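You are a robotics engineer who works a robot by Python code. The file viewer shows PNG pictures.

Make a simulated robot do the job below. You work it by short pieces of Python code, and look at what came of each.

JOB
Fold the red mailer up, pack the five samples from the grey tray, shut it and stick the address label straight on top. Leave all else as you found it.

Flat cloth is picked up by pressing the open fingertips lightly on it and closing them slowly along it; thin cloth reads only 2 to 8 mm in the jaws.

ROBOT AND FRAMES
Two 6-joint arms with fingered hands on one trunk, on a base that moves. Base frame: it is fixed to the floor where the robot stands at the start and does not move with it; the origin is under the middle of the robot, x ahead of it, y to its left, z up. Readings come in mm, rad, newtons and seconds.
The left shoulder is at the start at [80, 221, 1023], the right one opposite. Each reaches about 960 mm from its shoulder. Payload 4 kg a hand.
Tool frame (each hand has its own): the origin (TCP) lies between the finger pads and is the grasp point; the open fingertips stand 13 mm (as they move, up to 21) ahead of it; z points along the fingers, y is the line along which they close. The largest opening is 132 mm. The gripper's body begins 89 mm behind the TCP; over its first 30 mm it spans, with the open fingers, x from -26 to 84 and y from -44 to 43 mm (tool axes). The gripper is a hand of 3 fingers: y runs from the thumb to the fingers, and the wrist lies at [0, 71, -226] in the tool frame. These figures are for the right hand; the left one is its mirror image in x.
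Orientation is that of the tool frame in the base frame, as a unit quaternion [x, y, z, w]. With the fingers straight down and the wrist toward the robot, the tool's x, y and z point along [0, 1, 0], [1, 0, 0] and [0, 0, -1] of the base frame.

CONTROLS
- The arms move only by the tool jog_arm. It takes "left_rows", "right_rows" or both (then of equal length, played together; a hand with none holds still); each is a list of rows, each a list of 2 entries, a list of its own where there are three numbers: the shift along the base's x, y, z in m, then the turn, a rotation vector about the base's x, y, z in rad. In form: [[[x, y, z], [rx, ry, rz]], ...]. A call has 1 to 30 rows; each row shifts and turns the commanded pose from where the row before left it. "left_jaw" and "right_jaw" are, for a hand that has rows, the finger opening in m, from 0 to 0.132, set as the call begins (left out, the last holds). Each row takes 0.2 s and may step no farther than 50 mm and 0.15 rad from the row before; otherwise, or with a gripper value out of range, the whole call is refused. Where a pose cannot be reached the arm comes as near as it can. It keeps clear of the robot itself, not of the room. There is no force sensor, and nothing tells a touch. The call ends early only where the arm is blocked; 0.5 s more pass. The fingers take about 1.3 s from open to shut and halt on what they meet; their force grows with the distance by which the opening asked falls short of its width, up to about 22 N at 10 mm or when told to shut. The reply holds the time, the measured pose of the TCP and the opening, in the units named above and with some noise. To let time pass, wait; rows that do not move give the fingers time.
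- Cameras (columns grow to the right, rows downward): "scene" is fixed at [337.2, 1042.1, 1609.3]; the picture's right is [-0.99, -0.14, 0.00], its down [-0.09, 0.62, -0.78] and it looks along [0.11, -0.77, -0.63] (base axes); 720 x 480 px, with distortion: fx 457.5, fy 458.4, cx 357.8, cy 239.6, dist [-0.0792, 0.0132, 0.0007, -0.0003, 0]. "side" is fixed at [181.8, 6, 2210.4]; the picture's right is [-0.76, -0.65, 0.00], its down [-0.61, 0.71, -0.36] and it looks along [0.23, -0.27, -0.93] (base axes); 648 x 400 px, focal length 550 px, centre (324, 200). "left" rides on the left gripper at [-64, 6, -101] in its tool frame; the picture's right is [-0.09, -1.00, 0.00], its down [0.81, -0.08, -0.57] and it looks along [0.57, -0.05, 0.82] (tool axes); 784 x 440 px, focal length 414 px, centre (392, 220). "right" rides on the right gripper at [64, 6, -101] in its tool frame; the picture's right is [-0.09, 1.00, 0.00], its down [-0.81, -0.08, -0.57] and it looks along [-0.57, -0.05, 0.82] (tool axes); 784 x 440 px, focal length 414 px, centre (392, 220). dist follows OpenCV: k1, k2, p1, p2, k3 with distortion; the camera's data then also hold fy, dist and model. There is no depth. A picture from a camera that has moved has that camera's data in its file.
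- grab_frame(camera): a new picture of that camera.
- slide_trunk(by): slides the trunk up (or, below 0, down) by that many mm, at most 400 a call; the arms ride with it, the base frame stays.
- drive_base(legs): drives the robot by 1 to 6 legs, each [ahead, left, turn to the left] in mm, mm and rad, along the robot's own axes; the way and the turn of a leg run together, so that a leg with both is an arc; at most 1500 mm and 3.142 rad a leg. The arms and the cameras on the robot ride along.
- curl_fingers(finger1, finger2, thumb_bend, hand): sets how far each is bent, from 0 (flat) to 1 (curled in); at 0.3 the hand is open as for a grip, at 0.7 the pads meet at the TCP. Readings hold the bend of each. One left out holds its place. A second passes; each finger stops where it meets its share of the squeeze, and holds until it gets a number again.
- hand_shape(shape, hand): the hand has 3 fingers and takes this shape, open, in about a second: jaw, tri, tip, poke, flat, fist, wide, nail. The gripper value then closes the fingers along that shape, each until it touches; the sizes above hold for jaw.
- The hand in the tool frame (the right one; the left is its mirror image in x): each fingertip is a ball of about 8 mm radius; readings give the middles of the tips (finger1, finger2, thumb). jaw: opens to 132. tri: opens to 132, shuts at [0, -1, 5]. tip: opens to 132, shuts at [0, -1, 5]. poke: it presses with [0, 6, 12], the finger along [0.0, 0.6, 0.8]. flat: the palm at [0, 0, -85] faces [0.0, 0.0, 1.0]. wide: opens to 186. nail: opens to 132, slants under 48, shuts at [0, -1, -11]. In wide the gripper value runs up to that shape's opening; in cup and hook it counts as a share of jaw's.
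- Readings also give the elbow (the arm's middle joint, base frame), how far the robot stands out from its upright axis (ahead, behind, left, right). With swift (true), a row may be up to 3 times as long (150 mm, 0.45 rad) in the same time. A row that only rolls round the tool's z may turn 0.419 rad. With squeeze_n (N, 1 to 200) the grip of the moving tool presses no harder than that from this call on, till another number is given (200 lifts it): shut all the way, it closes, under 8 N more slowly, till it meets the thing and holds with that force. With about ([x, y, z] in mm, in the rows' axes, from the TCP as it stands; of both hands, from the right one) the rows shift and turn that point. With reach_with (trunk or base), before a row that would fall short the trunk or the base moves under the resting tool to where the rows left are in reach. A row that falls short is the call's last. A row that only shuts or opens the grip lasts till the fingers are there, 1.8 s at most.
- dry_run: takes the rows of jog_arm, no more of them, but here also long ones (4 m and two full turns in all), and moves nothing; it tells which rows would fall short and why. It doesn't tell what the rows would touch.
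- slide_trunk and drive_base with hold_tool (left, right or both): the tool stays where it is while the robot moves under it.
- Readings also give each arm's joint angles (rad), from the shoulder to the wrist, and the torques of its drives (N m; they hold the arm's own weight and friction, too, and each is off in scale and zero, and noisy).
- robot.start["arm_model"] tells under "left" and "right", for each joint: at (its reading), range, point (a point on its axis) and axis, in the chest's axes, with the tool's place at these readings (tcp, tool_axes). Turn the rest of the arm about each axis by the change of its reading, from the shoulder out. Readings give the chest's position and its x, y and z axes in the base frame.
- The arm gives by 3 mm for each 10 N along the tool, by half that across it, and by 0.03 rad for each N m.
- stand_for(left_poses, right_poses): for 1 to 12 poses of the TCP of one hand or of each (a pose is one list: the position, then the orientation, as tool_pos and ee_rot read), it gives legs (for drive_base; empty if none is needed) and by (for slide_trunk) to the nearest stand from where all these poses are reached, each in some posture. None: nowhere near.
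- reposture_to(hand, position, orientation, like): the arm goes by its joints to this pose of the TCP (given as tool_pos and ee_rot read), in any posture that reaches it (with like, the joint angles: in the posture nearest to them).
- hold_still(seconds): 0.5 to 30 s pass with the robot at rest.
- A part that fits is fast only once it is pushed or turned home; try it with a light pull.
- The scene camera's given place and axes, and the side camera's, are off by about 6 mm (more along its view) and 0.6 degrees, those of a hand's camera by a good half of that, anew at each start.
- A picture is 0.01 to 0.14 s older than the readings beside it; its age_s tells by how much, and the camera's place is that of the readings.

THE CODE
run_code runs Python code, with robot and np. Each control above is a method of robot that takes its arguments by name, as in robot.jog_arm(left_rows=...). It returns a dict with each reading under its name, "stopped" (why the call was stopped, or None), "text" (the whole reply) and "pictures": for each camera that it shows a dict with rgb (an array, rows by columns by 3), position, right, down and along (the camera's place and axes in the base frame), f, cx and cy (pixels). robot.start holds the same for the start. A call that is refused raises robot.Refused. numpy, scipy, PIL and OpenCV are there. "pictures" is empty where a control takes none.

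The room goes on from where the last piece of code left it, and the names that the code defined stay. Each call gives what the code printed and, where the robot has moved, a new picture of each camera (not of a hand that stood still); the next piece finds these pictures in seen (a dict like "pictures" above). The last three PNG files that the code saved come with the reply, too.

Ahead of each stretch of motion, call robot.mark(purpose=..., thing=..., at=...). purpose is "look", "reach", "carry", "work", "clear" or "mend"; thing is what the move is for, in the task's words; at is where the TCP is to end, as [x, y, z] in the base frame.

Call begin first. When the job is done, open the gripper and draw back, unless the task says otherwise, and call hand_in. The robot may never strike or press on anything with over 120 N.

Request:
begin()

```text
The code runs in /workdir/runs/start0.
clock: 0.0
left_tool_pos: [687.9, 443.3, 462.6]
left_ee_rot: [0.685, 0.685, 0.223, 0.104]
left_gripper_width: 132.2
left_shape: jaw
left_bend: [0.3, 0.3, 0.3]
left_fingertips: [[-12.1, 74.2, 5.3], [11.5, 74.3, 4.5], [0.6, -74.9, 4.3]]
left_joint angles: [0.311, 0.648, 0.0, 0.881, -0.216, -1.7, -0.262]
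left_joint torques: [-0.19, 19.06, -0.52, 7.95, -0.13, -0.11, 0.02]
left_elbow: [325.0, 296.8, 749.0]
right_tool_pos: [235.7, -340.0, 1082.5]
right_ee_rot: [0.707, 0.707, -0.002, -0.001]
right_gripper_width: 131.8
right_shape: jaw
right_bend: [0.3, 0.3, 0.3]
right_fingertips: [[12.3, 74.2, 5.2], [-11.9, 73.7, 4.0], [-0.6, -75.6, 4.2]]
right_joint angles: [0.489, 1.377, 0.0, 2.239, 0.342, 2.005, -0.237]
right_joint torques: [0.03, 15.67, -0.84, -1.79, -0.04, -0.8, -0.39]
right_elbow: [412.3, -399.0, 988.3]
trunk travel left (down, up): [-275.0, 565.0]
robot x, y, heading: [-2.7, -1.1, 0.0]
stands out: [769.0, 290.0, 464.0, 471.0]
chest position: [2.1, -0.4, 1022.8]
chest axes: [[1.0, 0.0, -0.0031], [0.0, 1.0, 0.0002], [0.0031, -0.0002, 1.0]]
at 0 s; pictures: scene, right, left, side
```

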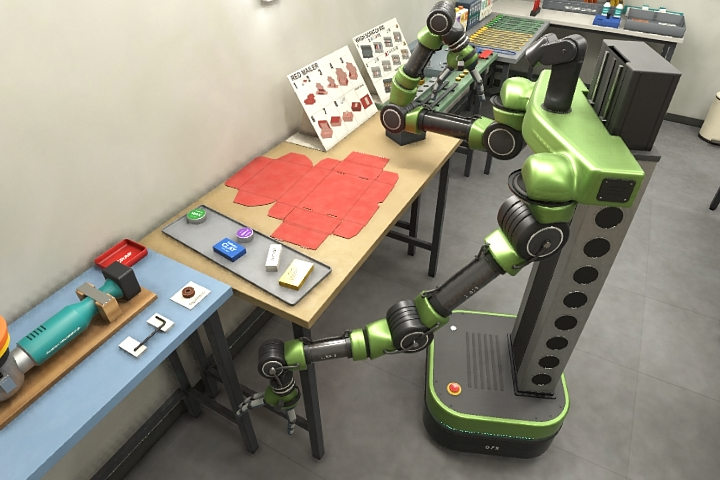

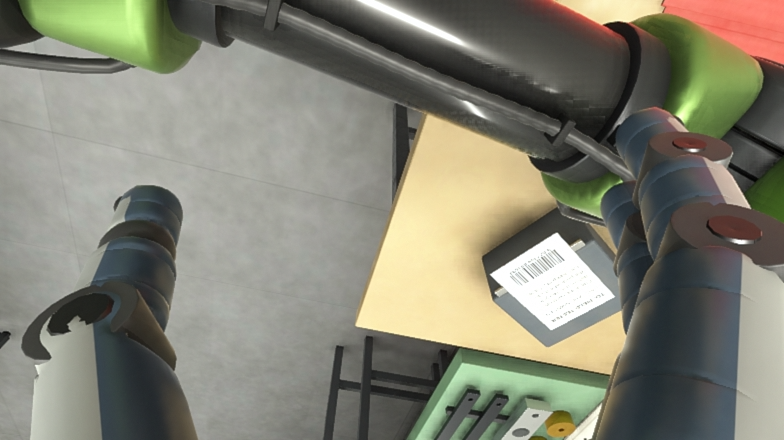

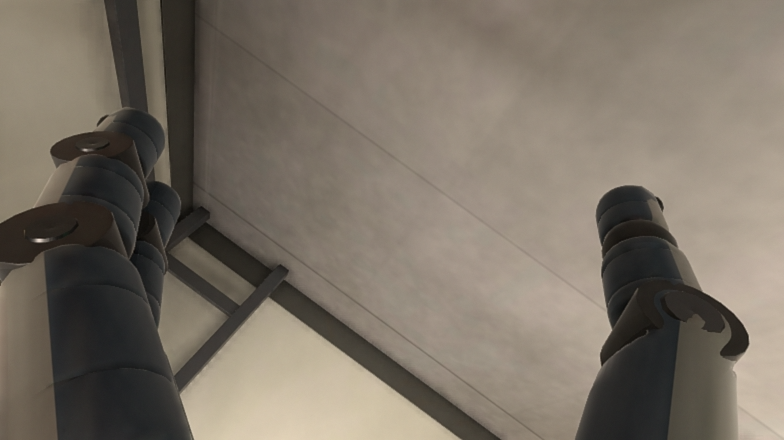

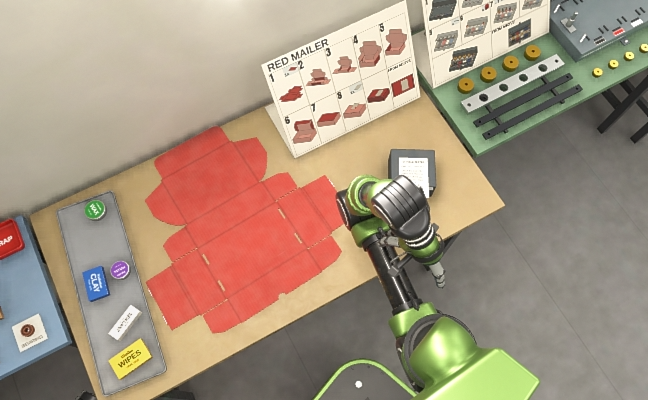

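```python
import numpy as np, cv2, json
from PIL import Image
S=robot.start
print(S.keys())
for k,p in S['pictures'].items():
    print(k,{a:(b if a!='rgb' else b.shape) for a,b in p.items()})
print(S['arm_model'])
def crop(img,x0,y0,x1,y1,s,name):
    im=Image.fromarray(img[y0:y1,x0:x1]).resize(((x1-x0)*s,(y1-y0)*s),Image.LANCZOS); im.save(name)
P=S['pictures']
crop(P['side']['rgb'],250,0,440,170,6,'a.png')
crop(P['side']['rgb'],130,110,370,350,5,'b.png')
crop(P['scene']['rgb'],270,30,400,160,8,'c.png')
```

```text
dict_keys(['stopped', 'text', 'clock', 'left_tool_pos', 'left_ee_rot', 'left_gripper_width', 'left_shape', 'left_bend', 'left_fingertips', 'left_joint angles', 'left_joint torques', 'left_elbow', 'right_tool_pos', 'right_ee_rot', 'right_gripper_width', 'right_shape', 'right_bend', 'right_fingertips', 'right_joint angles', 'right_joint torques', 'right_elbow', 'trunk travel left (down, up)', 'robot x, y, heading', 'stands out', 'chest position', 'chest axes', 'pictures', 'arm_model'])
scene {'position': array([ 337.2, 1042.1, 1609.3]), 'right': array([-0.9899, -0.1415,  0.    ]), 'down': array([-0.0891,  0.623 , -0.7772]), 'along': array([ 0.11  , -0.7693, -0.6293]), 'f': 457.5, 'cx': 357.8, 'cy': 239.6, 'fy': 458.4, 'dist': array([-0.0792,  0.0132,  0.0007, -0.0003,  0.    ]), 'model': 'radial', 'age_s': 0.029, 'rgb': (480, 720, 3)}
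right {'position': array([ 242.3, -275.9, 1184. ]), 'right': array([ 0.9957, -0.0929, -0.005 ]), 'down': array([-0.073 , -0.8136,  0.5767]), 'along': array([-0.0577, -0.5738, -0.8169]), 'f': 414.1, 'cx': 392.0, 'cy': 220.0, 'age_s': 0.017, 'rgb': (440, 784, 3)}
left {'position': array([650.4, 361.7, 540.3]), 'right': array([-0.8855, -0.052 , -0.4617]), 'down': array([-0.3574,  0.711 ,  0.6056]), 'along': array([ 0.2968,  0.7013, -0.6482]), 'f': 414.1, 'cx': 392.0, 'cy': 220.0, 'age_s': 0.044, 'rgb': (440, 784, 3)}
side {'position': array([ 181.8,    6. , 2210.4]), 'right': array([-0.7589, -0.6513,  0.    ]), 'down': array([-0.6079,  0.7084, -0.3586]), 'along': array([ 0.2336, -0.2722, -0.9335]), 'f': 549.5, 'cx': 324.0, 'cy': 200.0, 'age_s': 0.023, 'rgb': (400, 648, 3)}
{'left': {'at': [0.31015, 0.64699, 0.0, 0.88174, -0.2166, -1.69995, -0.26093], 'range': [[-1.8675, 1.8675], [-1.15192, 2.16421], [0.0, 0.0], [0.03491, 2.56563], [-2.86234, 2.86234], [-2.00713, 2.00713], [-3.00197, 3.00197]], 'point': [[76.5, 221.0, 104.0], [76.8, 221.0, 0.3], [141.7, 241.7, -89.2], [321.8, 299.2, -275.2], [424.5, 332.0, -317.5], [645.8, 402.9, -326.6], [630.2, 413.5, -394.0]], 'axis': [[-0.0031, 0.0002, 1.0], [0.3052, -0.9523, 0.0011], [0.0, 0.0, 0.0], [0.3052, -0.9523, 0.0011], [-0.9516, -0.3049, 0.0392], [0.2901, -0.9329, -0.2136], [0.2234, -0.151, 0.963]], 'slides': [False, False, False, False, False, False, False], 'tcp': [685.6, 442.7, -556.2], 'tool_axes': [[-0.0401, 0.9857, 0.1639], [0.8897, -0.0394, 0.4549], [0.4549, 0.1641, -0.8753]]}, 'right': {'at': [0.48922, 1.37689, 0.0, 2.23943, 0.34139, 2.00538, -0.23719], 'range': [[-1.8675, 1.8675], [-1.15192, 2.16421], [0.0, 0.0], [0.03491, 2.56563], [-2.86234, 2.86234], [-2.00713, 2.00713], [-3.00197, 3.00197]], 'point': [[76.5, -220.7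, 104.0], [76.8, -220.7, 0.4], [174.3, -272.6, -21.0], [408.2, -397.0, -33.6], [393.5, -389.4, 81.1], [299.0, -339.4, 287.6], [254.1, -339.5, 233.9]], 'axis': [[0.0031, -0.0002, -1.0], [-0.47, -0.8827, -0.0013], [0.0, 0.0, 0.0], [-0.47, -0.8827, -0.0013], [-0.4062, 0.2149, 0.8882], [-0.1804, -0.9717, 0.1526], [-0.6416, -0.0014, -0.7671]], 'slides': [False, False, False, False, False, False, False], 'tcp': [228.7, -339.8, 61.9], 'tool_axes': [[0.0001, 1.0, -0.0019], [1.0, -0.0001, 0.0016], [0.0016, -0.0019, -1.0]]}}
at 0 s; pictures: a.png, b.png, c.png
```

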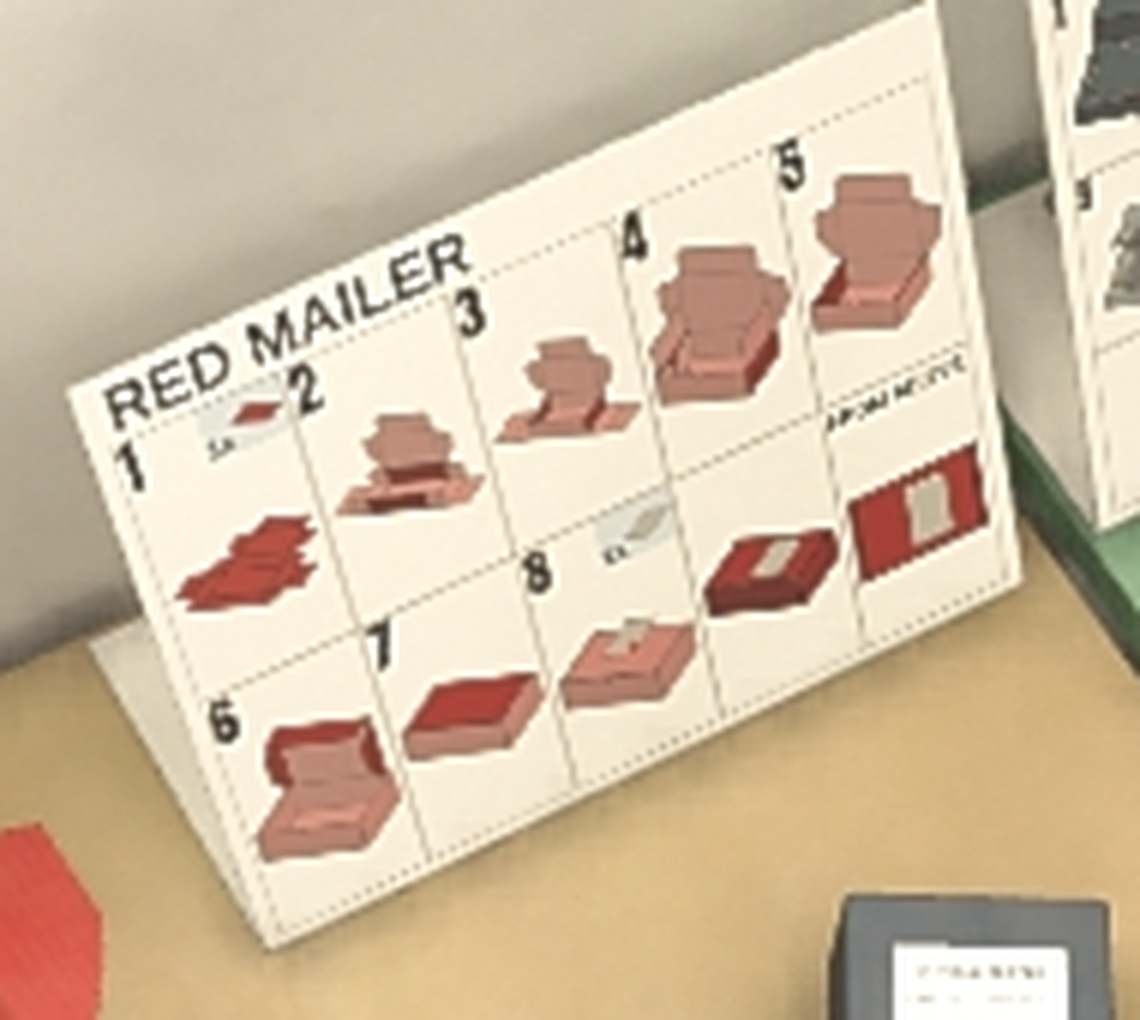

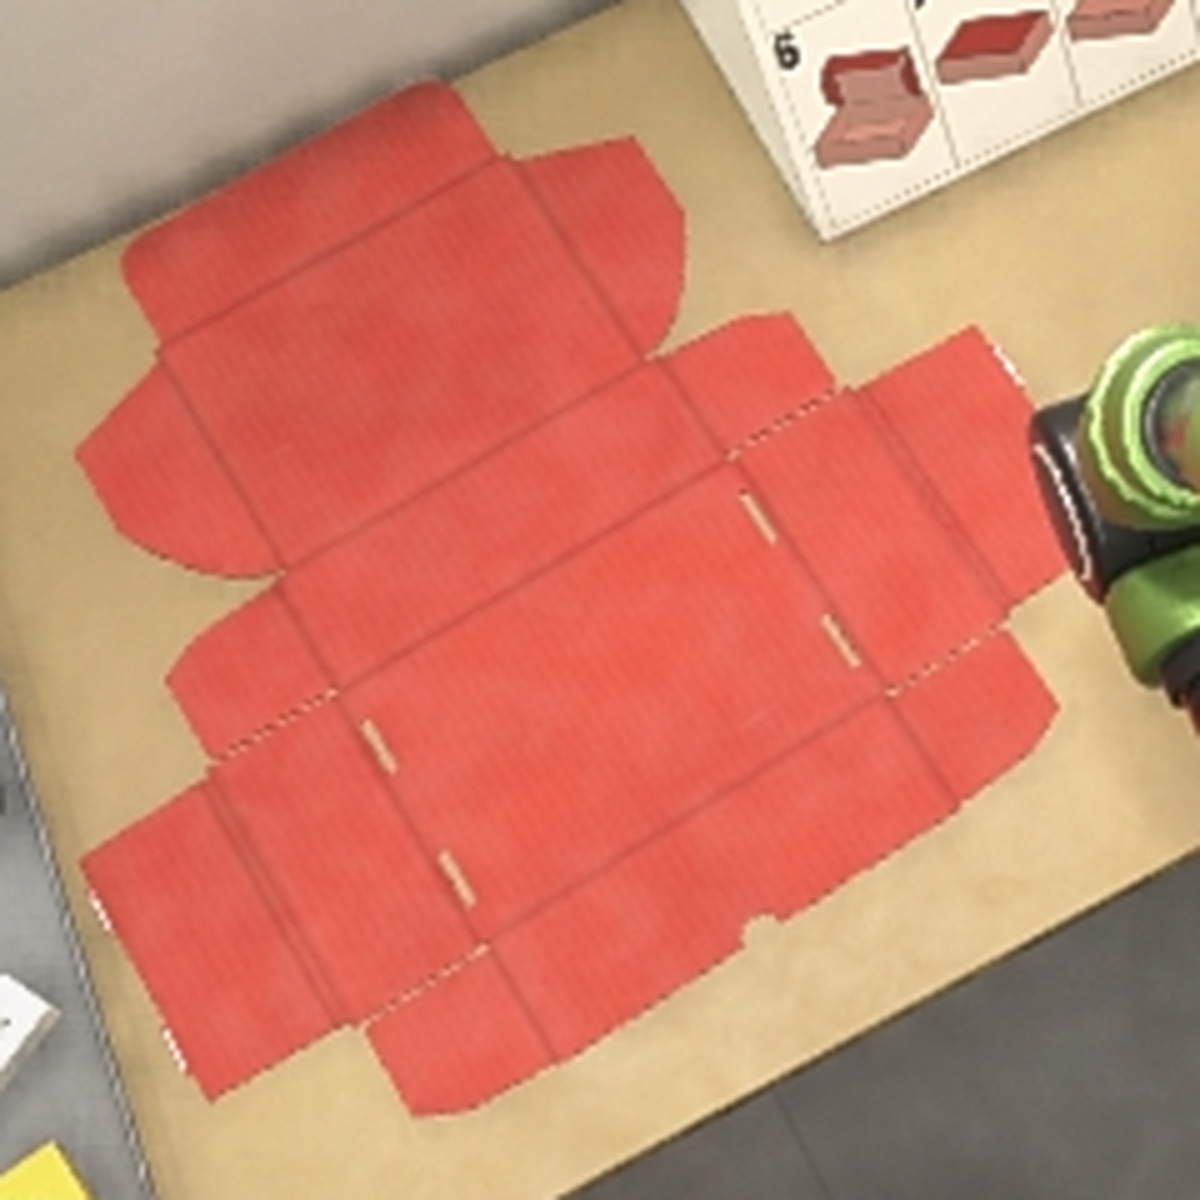

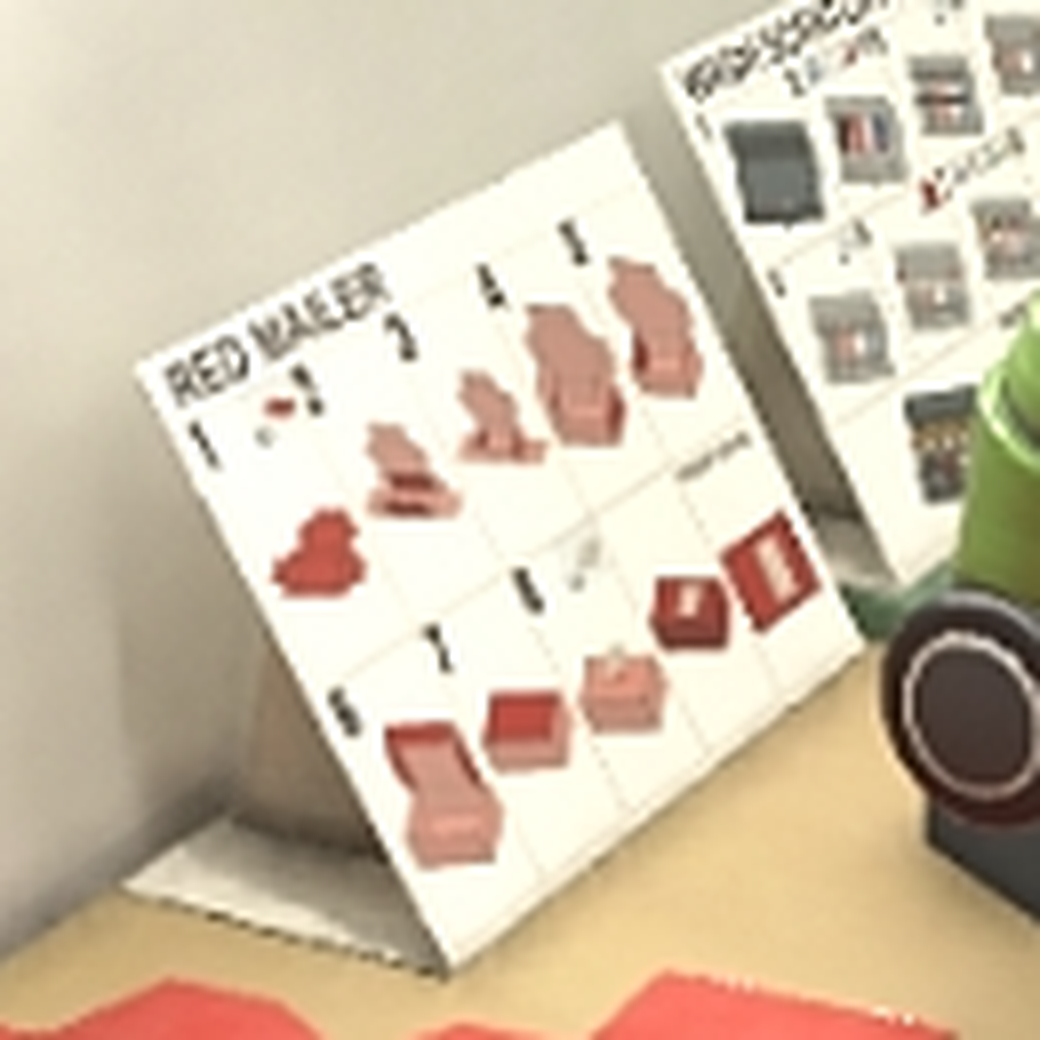

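```python
import time
def grab(cam,n=1):
    acc=None
    for i in range(n):
        p=robot.grab_frame(camera=cam)['pictures'][cam]
        acc=p['rgb'].astype(np.float32) if acc is None else acc+p['rgb']
    p=dict(p); p['rgb']=np.clip(acc/n+0.5,0,255).astype(np.uint8); return p
t=time.time()
P0={c:grab(c,6) for c in ['side','scene','right']}
print(time.time()-t)
def crop(img,x0,y0,x1,y1,s,name,grid=0):
    im=cv2.resize(img[y0:y1,x0:x1],None,fx=s,fy=s,interpolation=cv2.INTER_CUBIC)
    im=np.ascontiguousarray(im)
    if grid:
        for x in range((x0//grid+1)*grid,x1,grid):
            X=int((x-x0+0.5)*s); cv2.line(im,(X,0),(X,12),(0,0,255),1); cv2.putText(im,str(x),(X-12,24),0,0.4,(0,0,255),1)
        for y in range((y0//grid+1)*grid,y1,grid):
            Y=int((y-y0+0.5)*s); cv2.line(im,(0,Y),(12,Y),(0,0,255),1); cv2.putText(im,str(y),(14,Y+4),0,0.4,(0,0,255),1)
    Image.fromarray(im).save(name)
crop(P0['scene']['rgb'],150,110,470,340,4,'a.png',20)
crop(P0['side']['rgb'],20,170,220,400,5,'b.png',20)
crop(P0['right']['rgb'],460,190,660,370,6,'c.png',20)
```

```text
9.099889278411865
at 0 s; pictures: a.png, b.png, c.png
```

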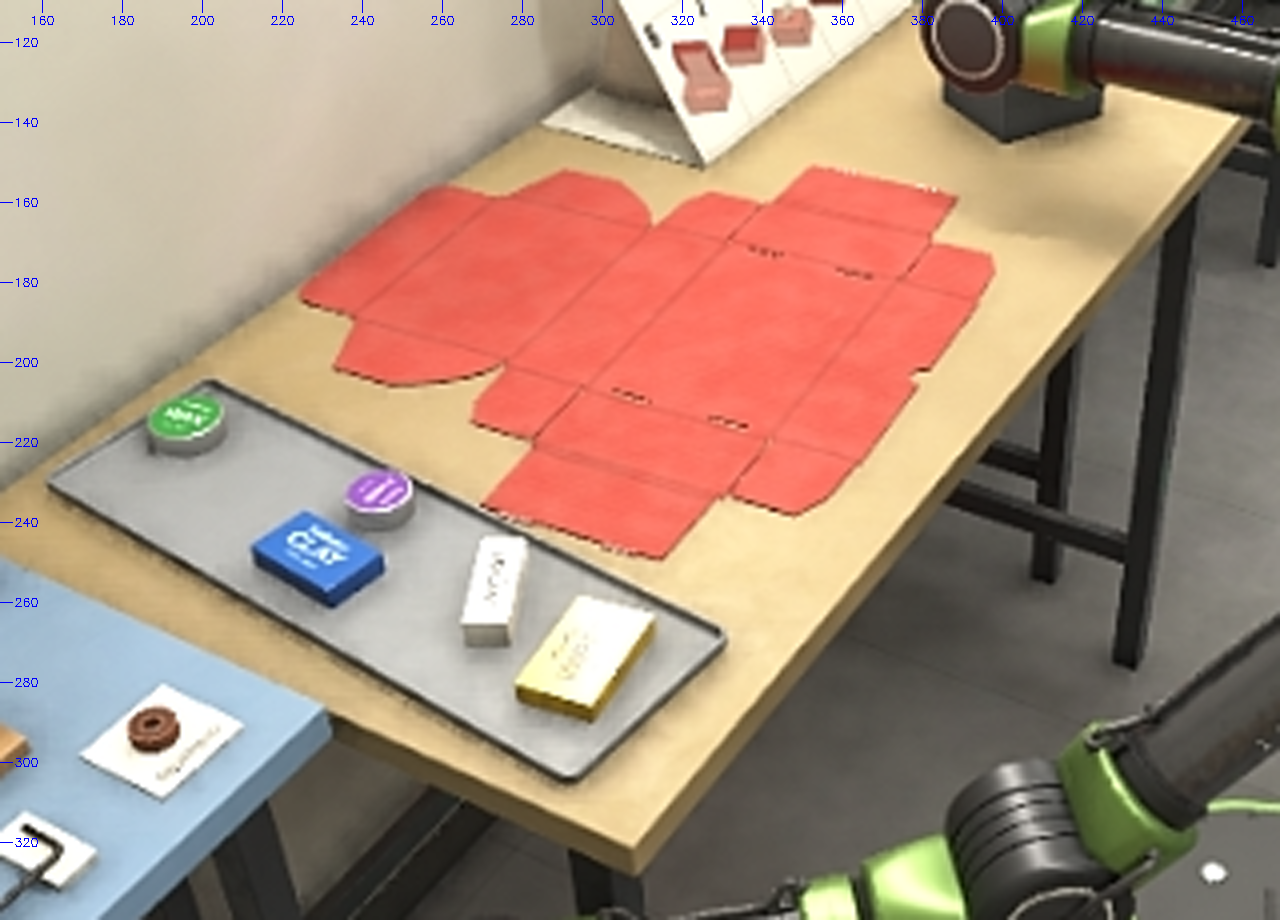

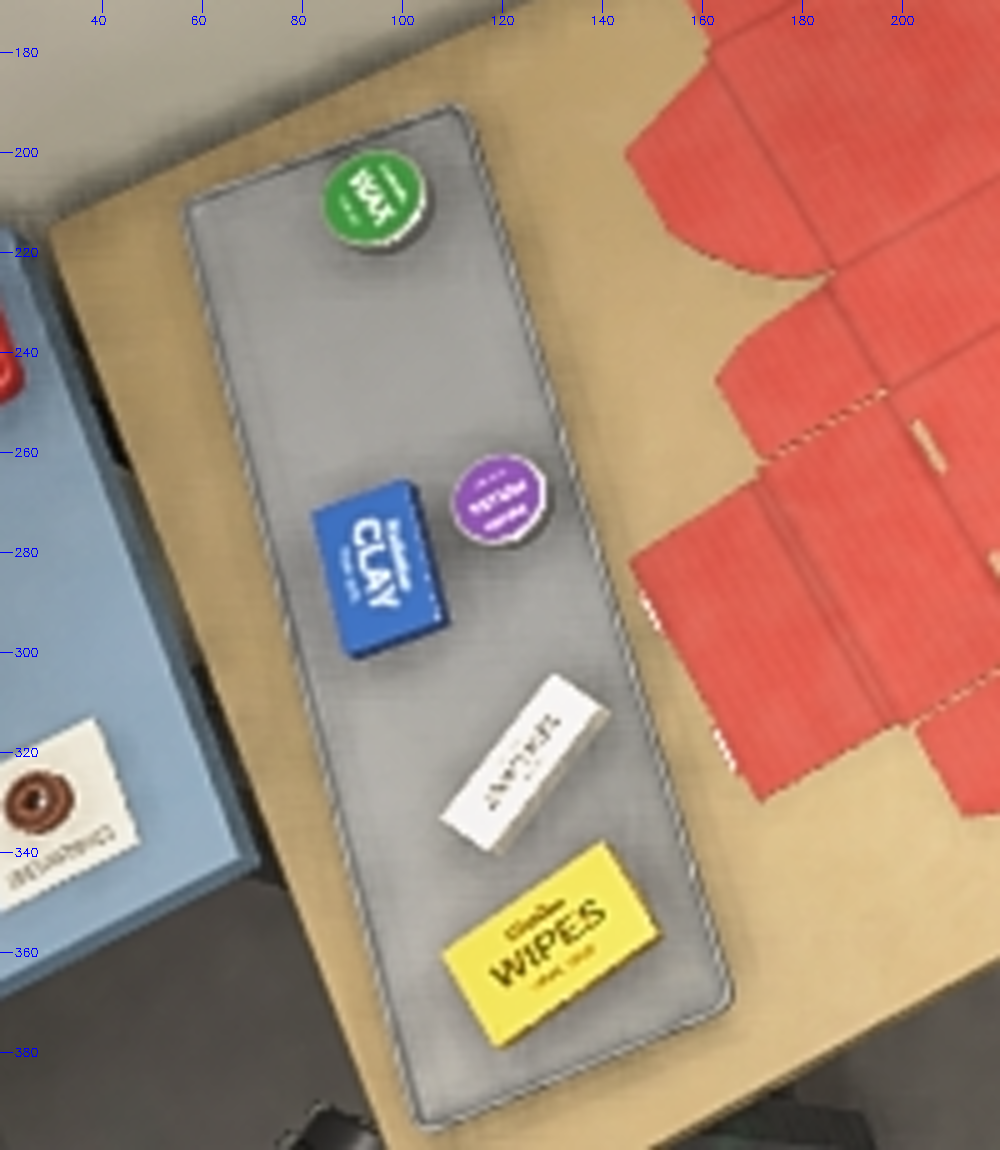

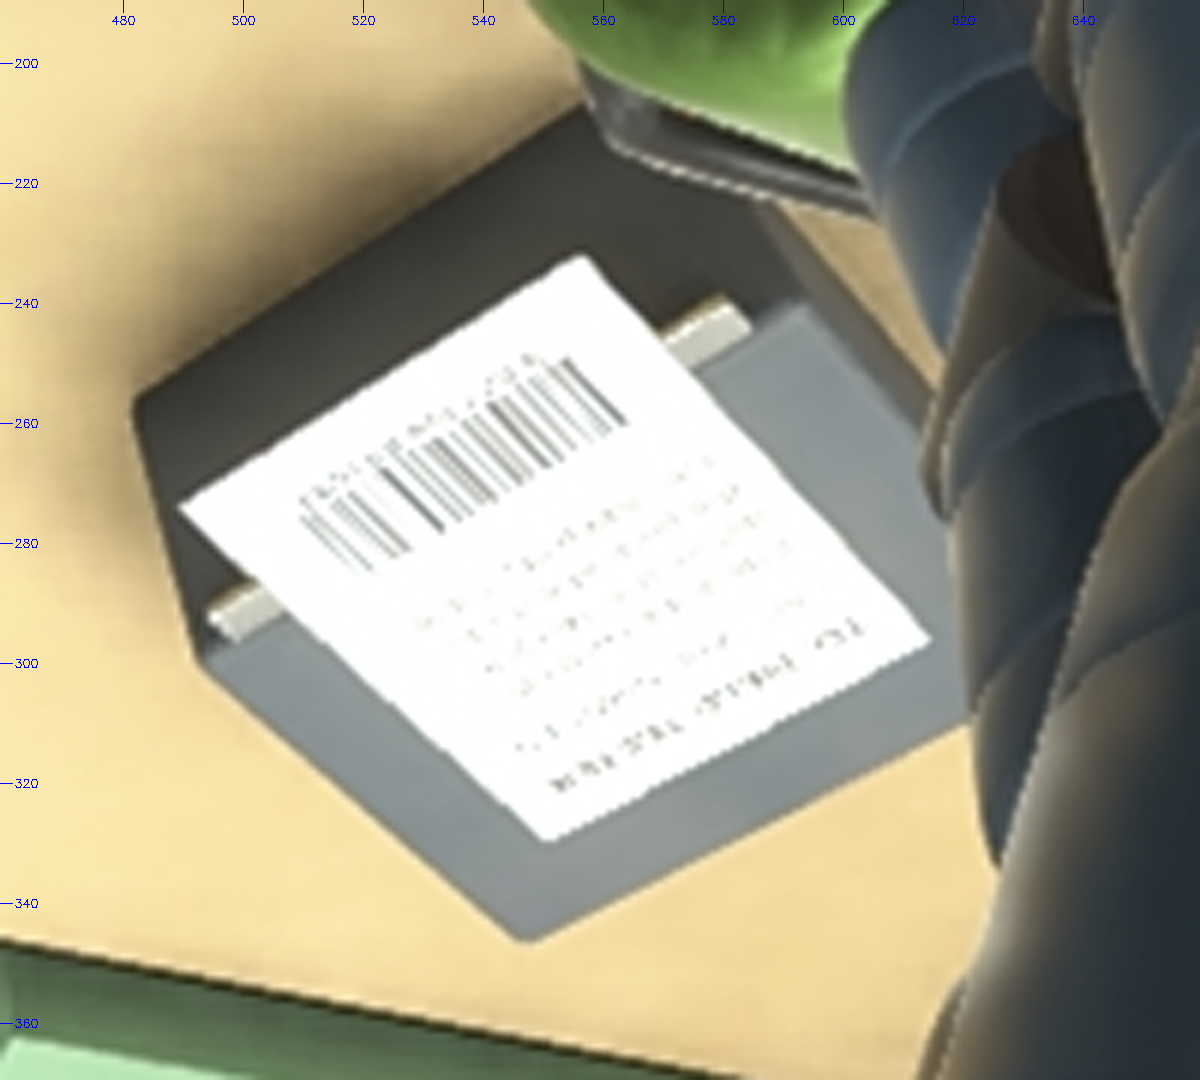

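```python
def ray(p,u,v):
    fx=p['f']; fy=p.get('fy',fx)
    if 'dist' in p and p['dist'] is not None:
        K=np.array([[fx,0,p['cx']],[0,fy,p['cy']],[0,0,1.]])
        x,y=cv2.undistortPoints(np.array([[[u,v]]],float),K,np.array(p['dist'],float))[0,0]
    else: x=(u-p['cx'])/fx; y=(v-p['cy'])/fy
    d=x*np.array(p['right'])+y*np.array(p['down'])+np.array(p['along'])
    return np.array(p['position'],float),d/np.linalg.norm(d)
def proj(p,X):
    X=np.atleast_2d(np.array(X,float))-np.array(p['position'])
    z=X@np.array(p['along']); x=X@np.array(p['right'])/z; y=X@np.array(p['down'])/z
    fx=p['f']; fy=p.get('fy',fx)
    if 'dist' in p and p['dist'] is not None:
        k1,k2,p1,p2,k3=p['dist']; r2=x*x+y*y; g=1+k1*r2+k2*r2**2+k3*r2**3
        x,y=x*g+2*p1*x*y+p2*(r2+2*x*x), y*g+p1*(r2+2*y*y)+2*p2*x*y
    return np.c_[x*fx+p['cx'],y*fy+p['cy']]
def tri(*obs):
    A=np.zeros((3,3)); b=np.zeros(3); R=[]
    for p,u,v in obs:
        o,d=ray(p,u,v); M=np.eye(3)-np.outer(d,d); A+=M; b+=M@o; R.append((o,M))
    X=np.linalg.solve(A,b); return X,[round(float(np.linalg.norm(M@(X-o))),1) for o,M in R]
def onz(p,u,v,z):
    o,d=ray(p,u,v); return o+d*(z-o[2])/d[2]
np.set_printoptions(precision=1,suppress=True,linewidth=160)
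sd=lambda x,y:(130+x/5-0.5,110+y/5-0.5)
sc=lambda x,y:(150+x/4-0.5,110+y/4-0.5)
pairs={'L inner far':((80,862),(481,507)),'L inner near':((213,1103),(664,560)),'R inner far':((975,325),(813,166)),
'base FL':((487,945),(768,440)),'base BL':((338,690),(585,386)),'base BR':((730,456),(728,240)),'base FR':((890,692),(903,279)),
'lid L flap':((76,455),(333,370)),'lid R flap':((633,136),(565,169)),'card':((826,241),(703,167)),'lidBL':((281,572),(505,361)),'lidBR':((650,358),(652,225))}
for k,(a,b) in pairs.items():
    print(k,*tri((P0['side'],*sd(*a)),(P0['scene'],*sc(*b))))
print('table corner R',*tri((P0['side'],505,207),(P0['scene'],*sc(1250,115)),(P0['right'],356,325)))
print('table corner R',*tri((P0['side'],505,207),(P0['right'],356,325)))
print('table corner R',*tri((P0['scene'],*sc(1250,115)),(P0['right'],356,325)))
```

```text
L inner far [734.3  69.9 798.7] [4.4, 4.4]
L inner near [591.9 110.5 800.1] [4.4, 4.4]
R inner far [ 577.2 -463.7  799.9] [6.0, 6.0]
base FL [544.  -36.6 799.2] [3.6, 3.6]
base BL [696.7 -82.5 802.2] [5.0, 5.0]
base BR [ 628.6 -316.2  801.9] [5.1, 5.1]
base FR [ 472.1 -272.   802.9] [6.3, 6.3]
lid L flap [903.3 -83.8 797.4] [5.2, 5.2]
lid R flap [ 803.7 -425.6  800.7] [5.5, 5.5]
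card [ 676.9 -448.6  799.1] [4.5, 4.5]
lidBL [ 768.2 -109.2  800.9] [4.5, 4.5]
lidBR [ 700.  -329.9  803.8] [6.1, 6.1]
table corner R [ 146.2 -742.3  756.6] [7.4, 12.7, 17.6]
table corner R [ 148.1 -710.3  805.8] [2.6, 2.6]
table corner R [ 135.9 -819.5  709.5] [8.6, 8.6]
at 0 s; pictures: none, as the robot has not moved
```

```python
def ortho(p,z,o,ex,ey,x0,x1,y0,y1,s,name=None,grid=50):
    # picture: right = +ex, up = +ey
    xs=np.arange(x0,x1,1/s); ys=np.arange(y1,y0,-1/s)
    XX,YY=np.meshgrid(xs,ys)
    W=np.array([o[0],o[1],z])+XX[...,None]*np.r_[ex[:2],0]+YY[...,None]*np.r_[ey[:2],0]
    uv=proj(p,W.reshape(-1,3)).reshape(len(ys),len(xs),2).astype(np.float32)
    im=cv2.remap(p['rgb'],uv[...,0],uv[...,1],cv2.INTER_CUBIC)
    if grid:
        ov=im.copy()
        for x in range(int(np.ceil(x0/grid))*grid,int(x1),grid):
            X=int(round((x-x0)*s)); cv2.line(ov,(X,0),(X,im.shape[0]),(0,0,255),1)
        for y in range(int(np.ceil(y0/grid))*grid,int(y1),grid):
            Y=int(round((y1-y)*s)); cv2.line(ov,(0,Y),(im.shape[1],Y),(0,0,255),1)
        im=cv2.addWeighted(im,0.75,ov,0.25,0)
        for x in range(int(np.ceil(x0/grid))*grid,int(x1),grid):
            cv2.putText(im,str(x),(int((x-x0)*s)+2,12),0,0.4,(0,0,255),1)
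        for y in range(int(np.ceil(y0/grid))*grid,int(y1),grid):
            cv2.putText(im,str(y),(2,int((y1-y)*s)-2),0,0.4,(0,0,255),1)
    if name: Image.fromarray(im).save(name)
    return im
ps=P0['side']
c=[onz(ps,*sd(*pairs[k][0]),802) for k in ['base FL','base BL','base BR','base FR']]
print(c); C0=np.mean(c,0); e=(c[2]+c[3]-c[0]-c[1]); e/=np.linalg.norm(e); f=np.array([-e[1],e[0],0]); print(C0,e,f,np.degrees(np.arctan2(f[1],f[0])))
ortho(ps,802,C0,e,f,-600,720,-260,480,1.1,'a.png')
ortho(ps,802,C0,e,f,-330,330,-220,420,2,'b.png',20)
ortho(P0['scene'],802,C0,e,f,-330,330,-220,420,2,'c.png',20)
```

```text
[array([547. , -36.5, 802. ]), array([702.1, -82.4, 802. ]), array([ 633.9, -316.4,  802. ]), array([ 478.7, -272.7,  802. ])]
[ 590.4 -177.   802. ] [-0.3 -1.   0. ] [ 1.  -0.3  0. ] -16.186839621465275
at 0 s; pictures: a.png, b.png, c.png
```

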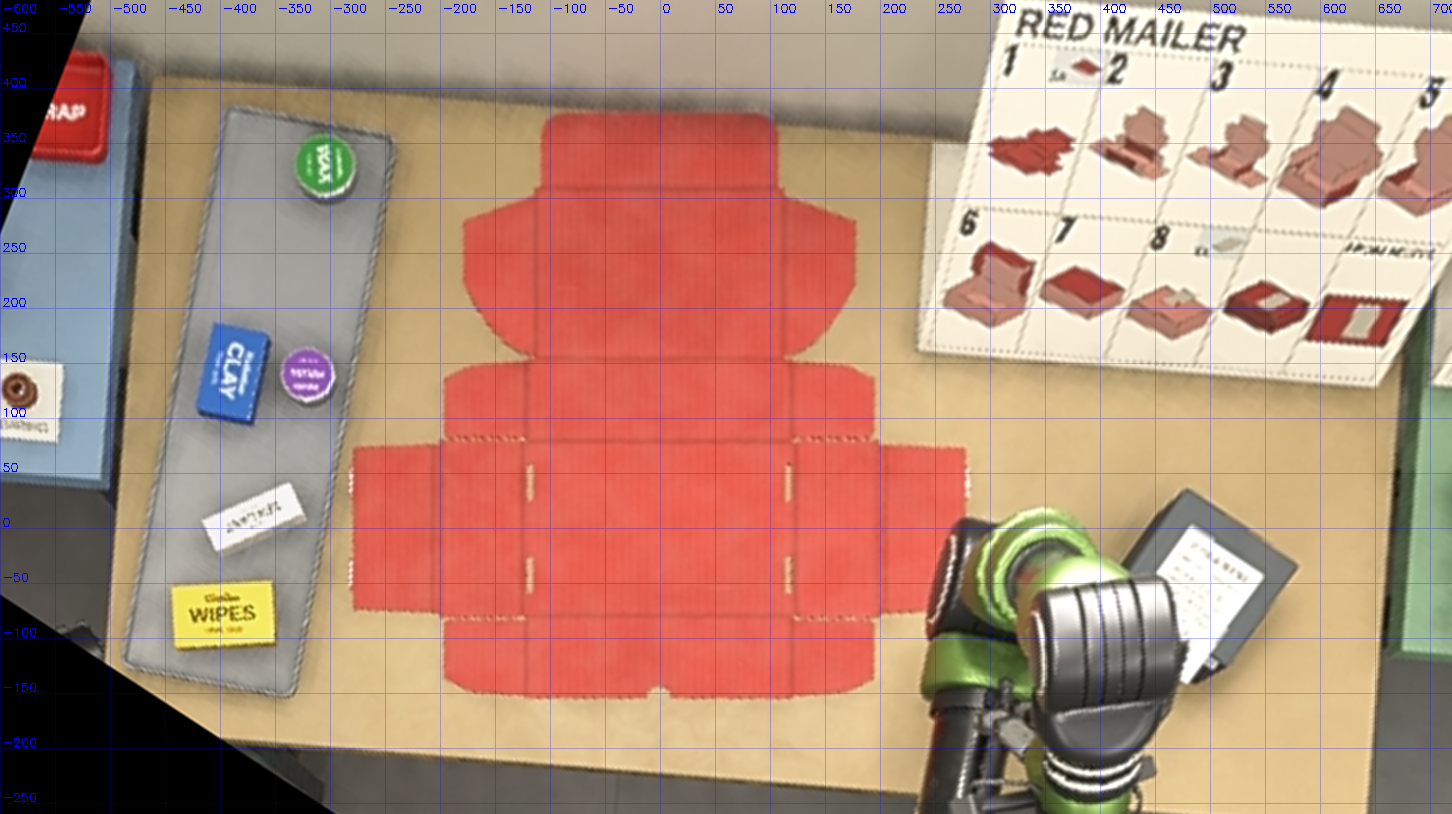

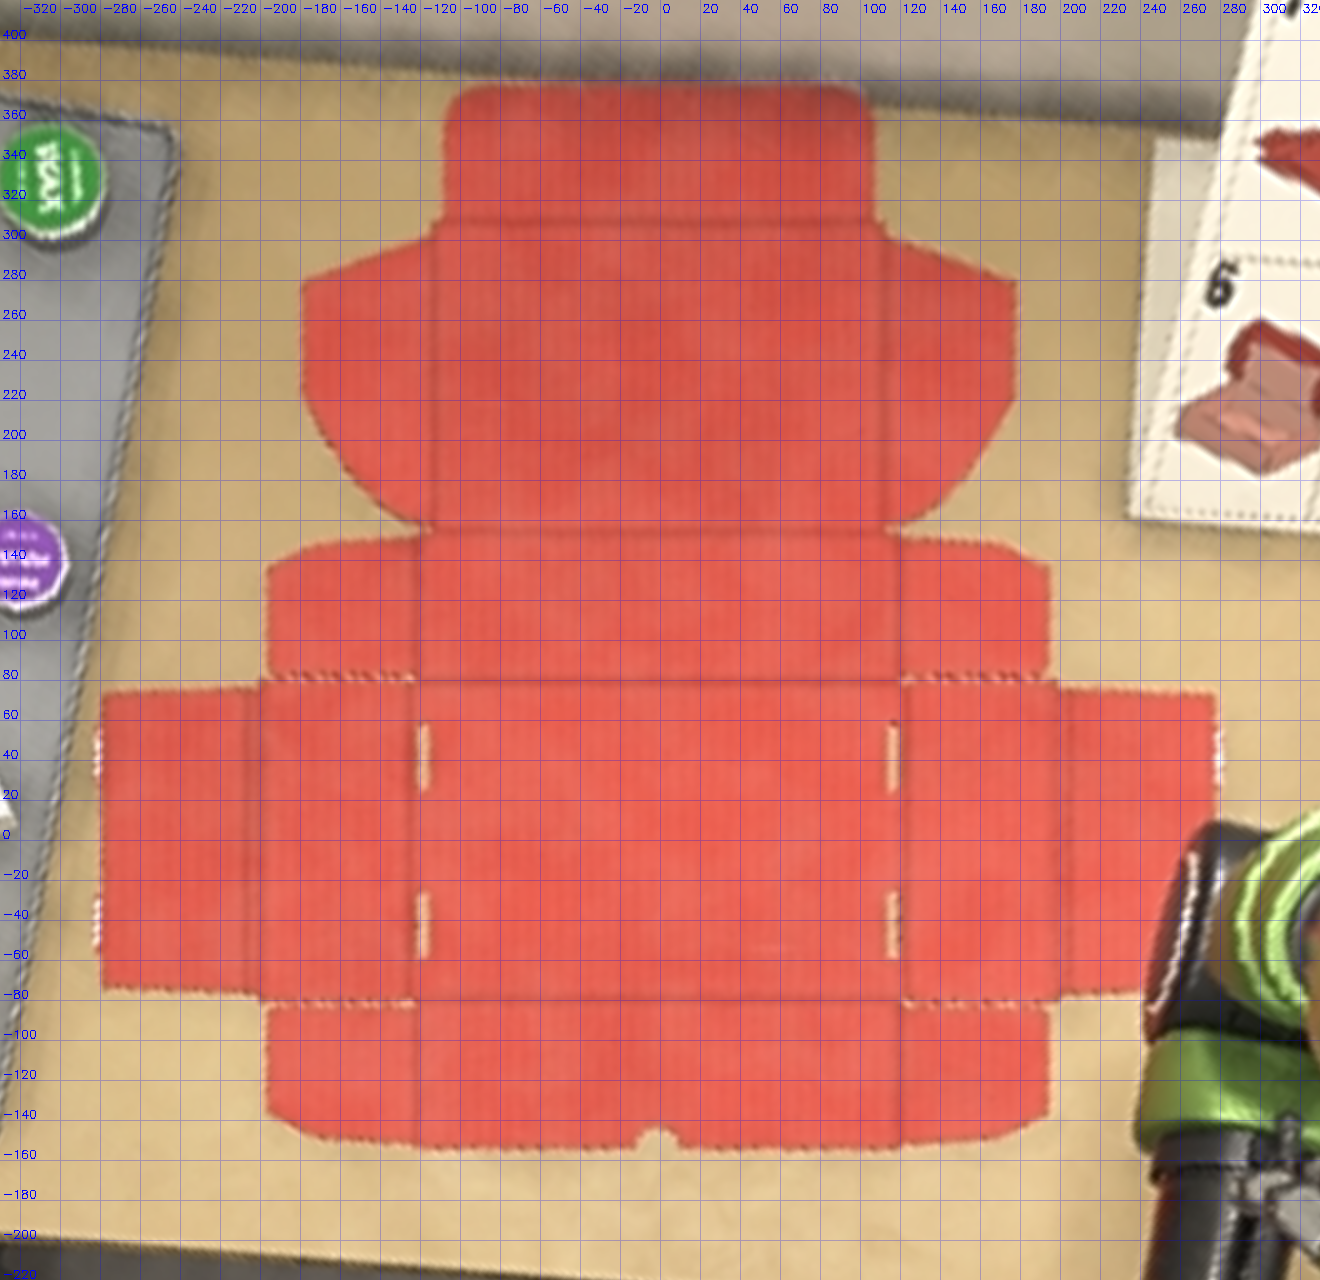

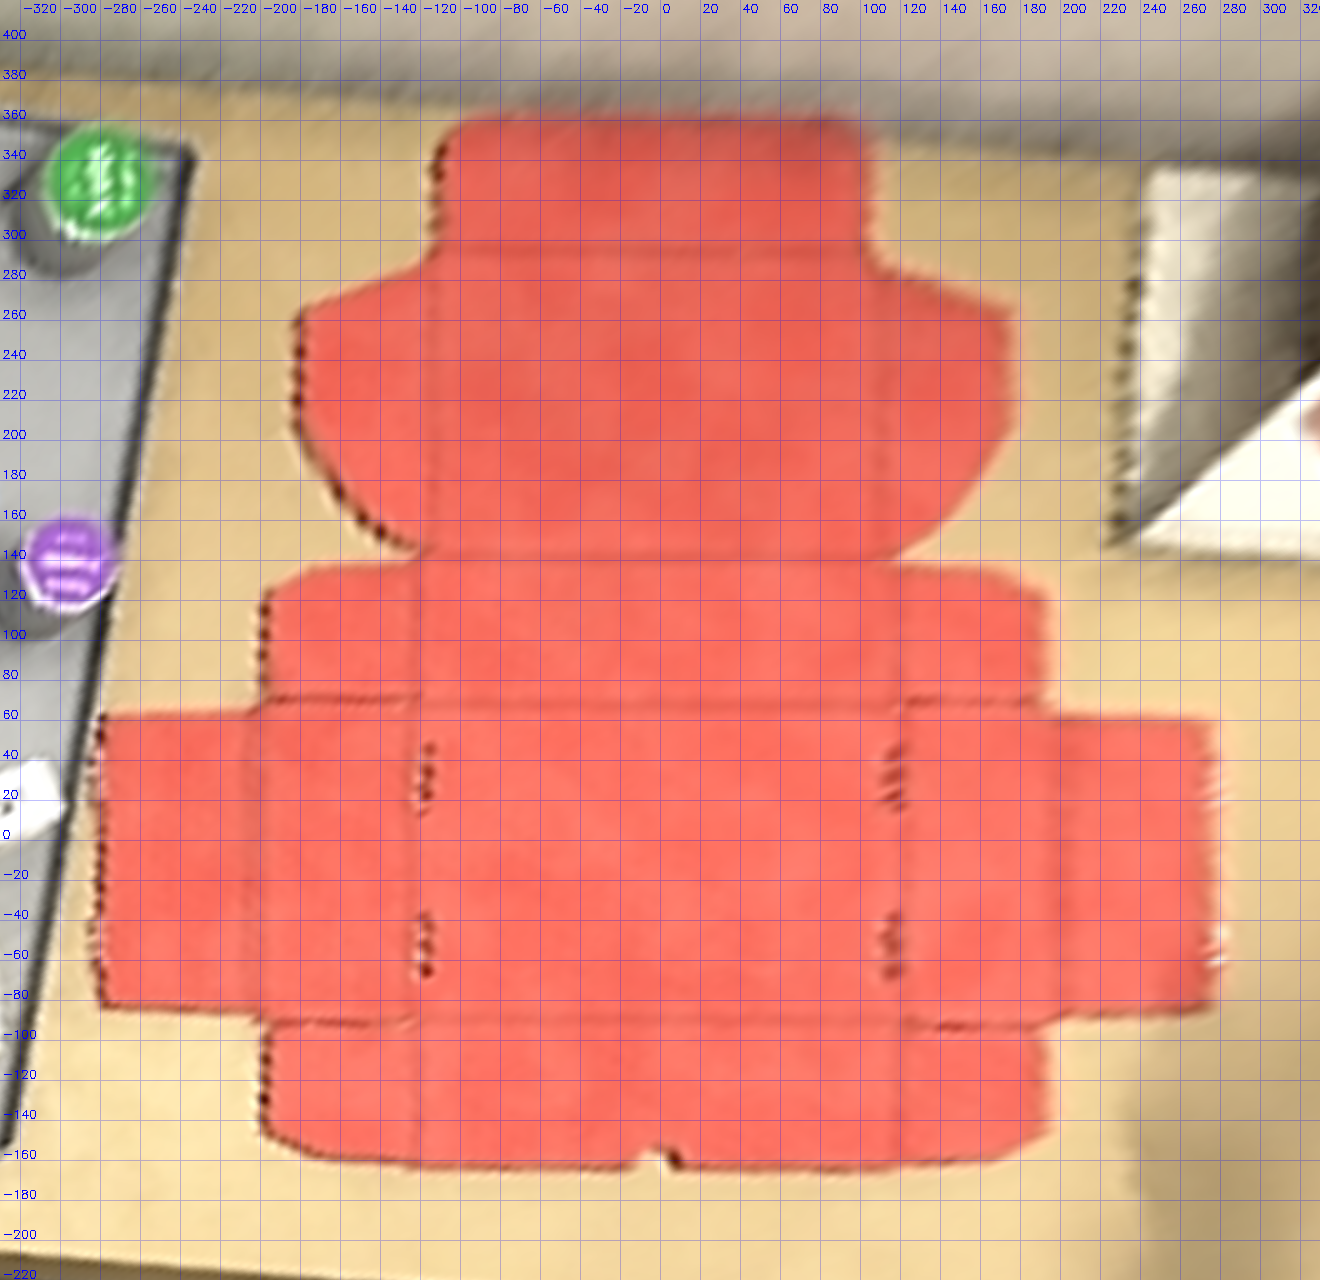

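```python
P0['left']=grab('left',6)
crop(P0['right']['rgb'],10,170,230,440,4,'a.png',20)
l=np.clip(P0['left']['rgb'].astype(float)*1.8,0,255).astype(np.uint8)
im=np.hstack([cv2.resize(l[90:440,0:220],None,fx=3,fy=3,interpolation=cv2.INTER_CUBIC),cv2.resize(l[90:440,560:780],None,fx=3,fy=3,interpolation=cv2.INTER_CUBIC)])
Image.fromarray(im).save('b.png')
crop(P0['scene']['rgb'],200,280,450,470,5,'c.png',20)
psn=P0['scene']
print('table FL',onz(psn,*sc(636,850),800),'blue corner',onz(psn,*sc(326,708),830))
print(tri((psn,*sc(326,708)),(ps,20+240/5,170+858/5)))
print('table BL',onz(ps,20+50/5,170+228/5,800),'FR',onz(ps,505,207,800))
print('leg foot',onz(psn,317,457,0),onz(psn,251,450,0),onz(psn,432,276,0))
print('base',[onz(psn,u,v,300) for u,v in [(427,400),(440,312),(500,425),(568,410)]])
```

```text
table FL [548.5 367.2 800. ] blue corner [751.4 310.7 830. ]
(array([763.2, 296. , 815.5]), [3.7, 3.7])
table BL [1112.  150.  800.] FR [ 145.5 -712.2  800. ]
leg foot [588.4 311.7   0. ] [829.8 322.8   0. ] [ 202.  -687.3    0. ]
base [array([231.5, 215.9, 300. ]), array([ 193.2, -168.8,  300. ]), array([  5.3, 274.1, 300. ]), array([-216.5,  196.3,  300. ])]
at 0 s; pictures: a.png, b.png, c.png
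```

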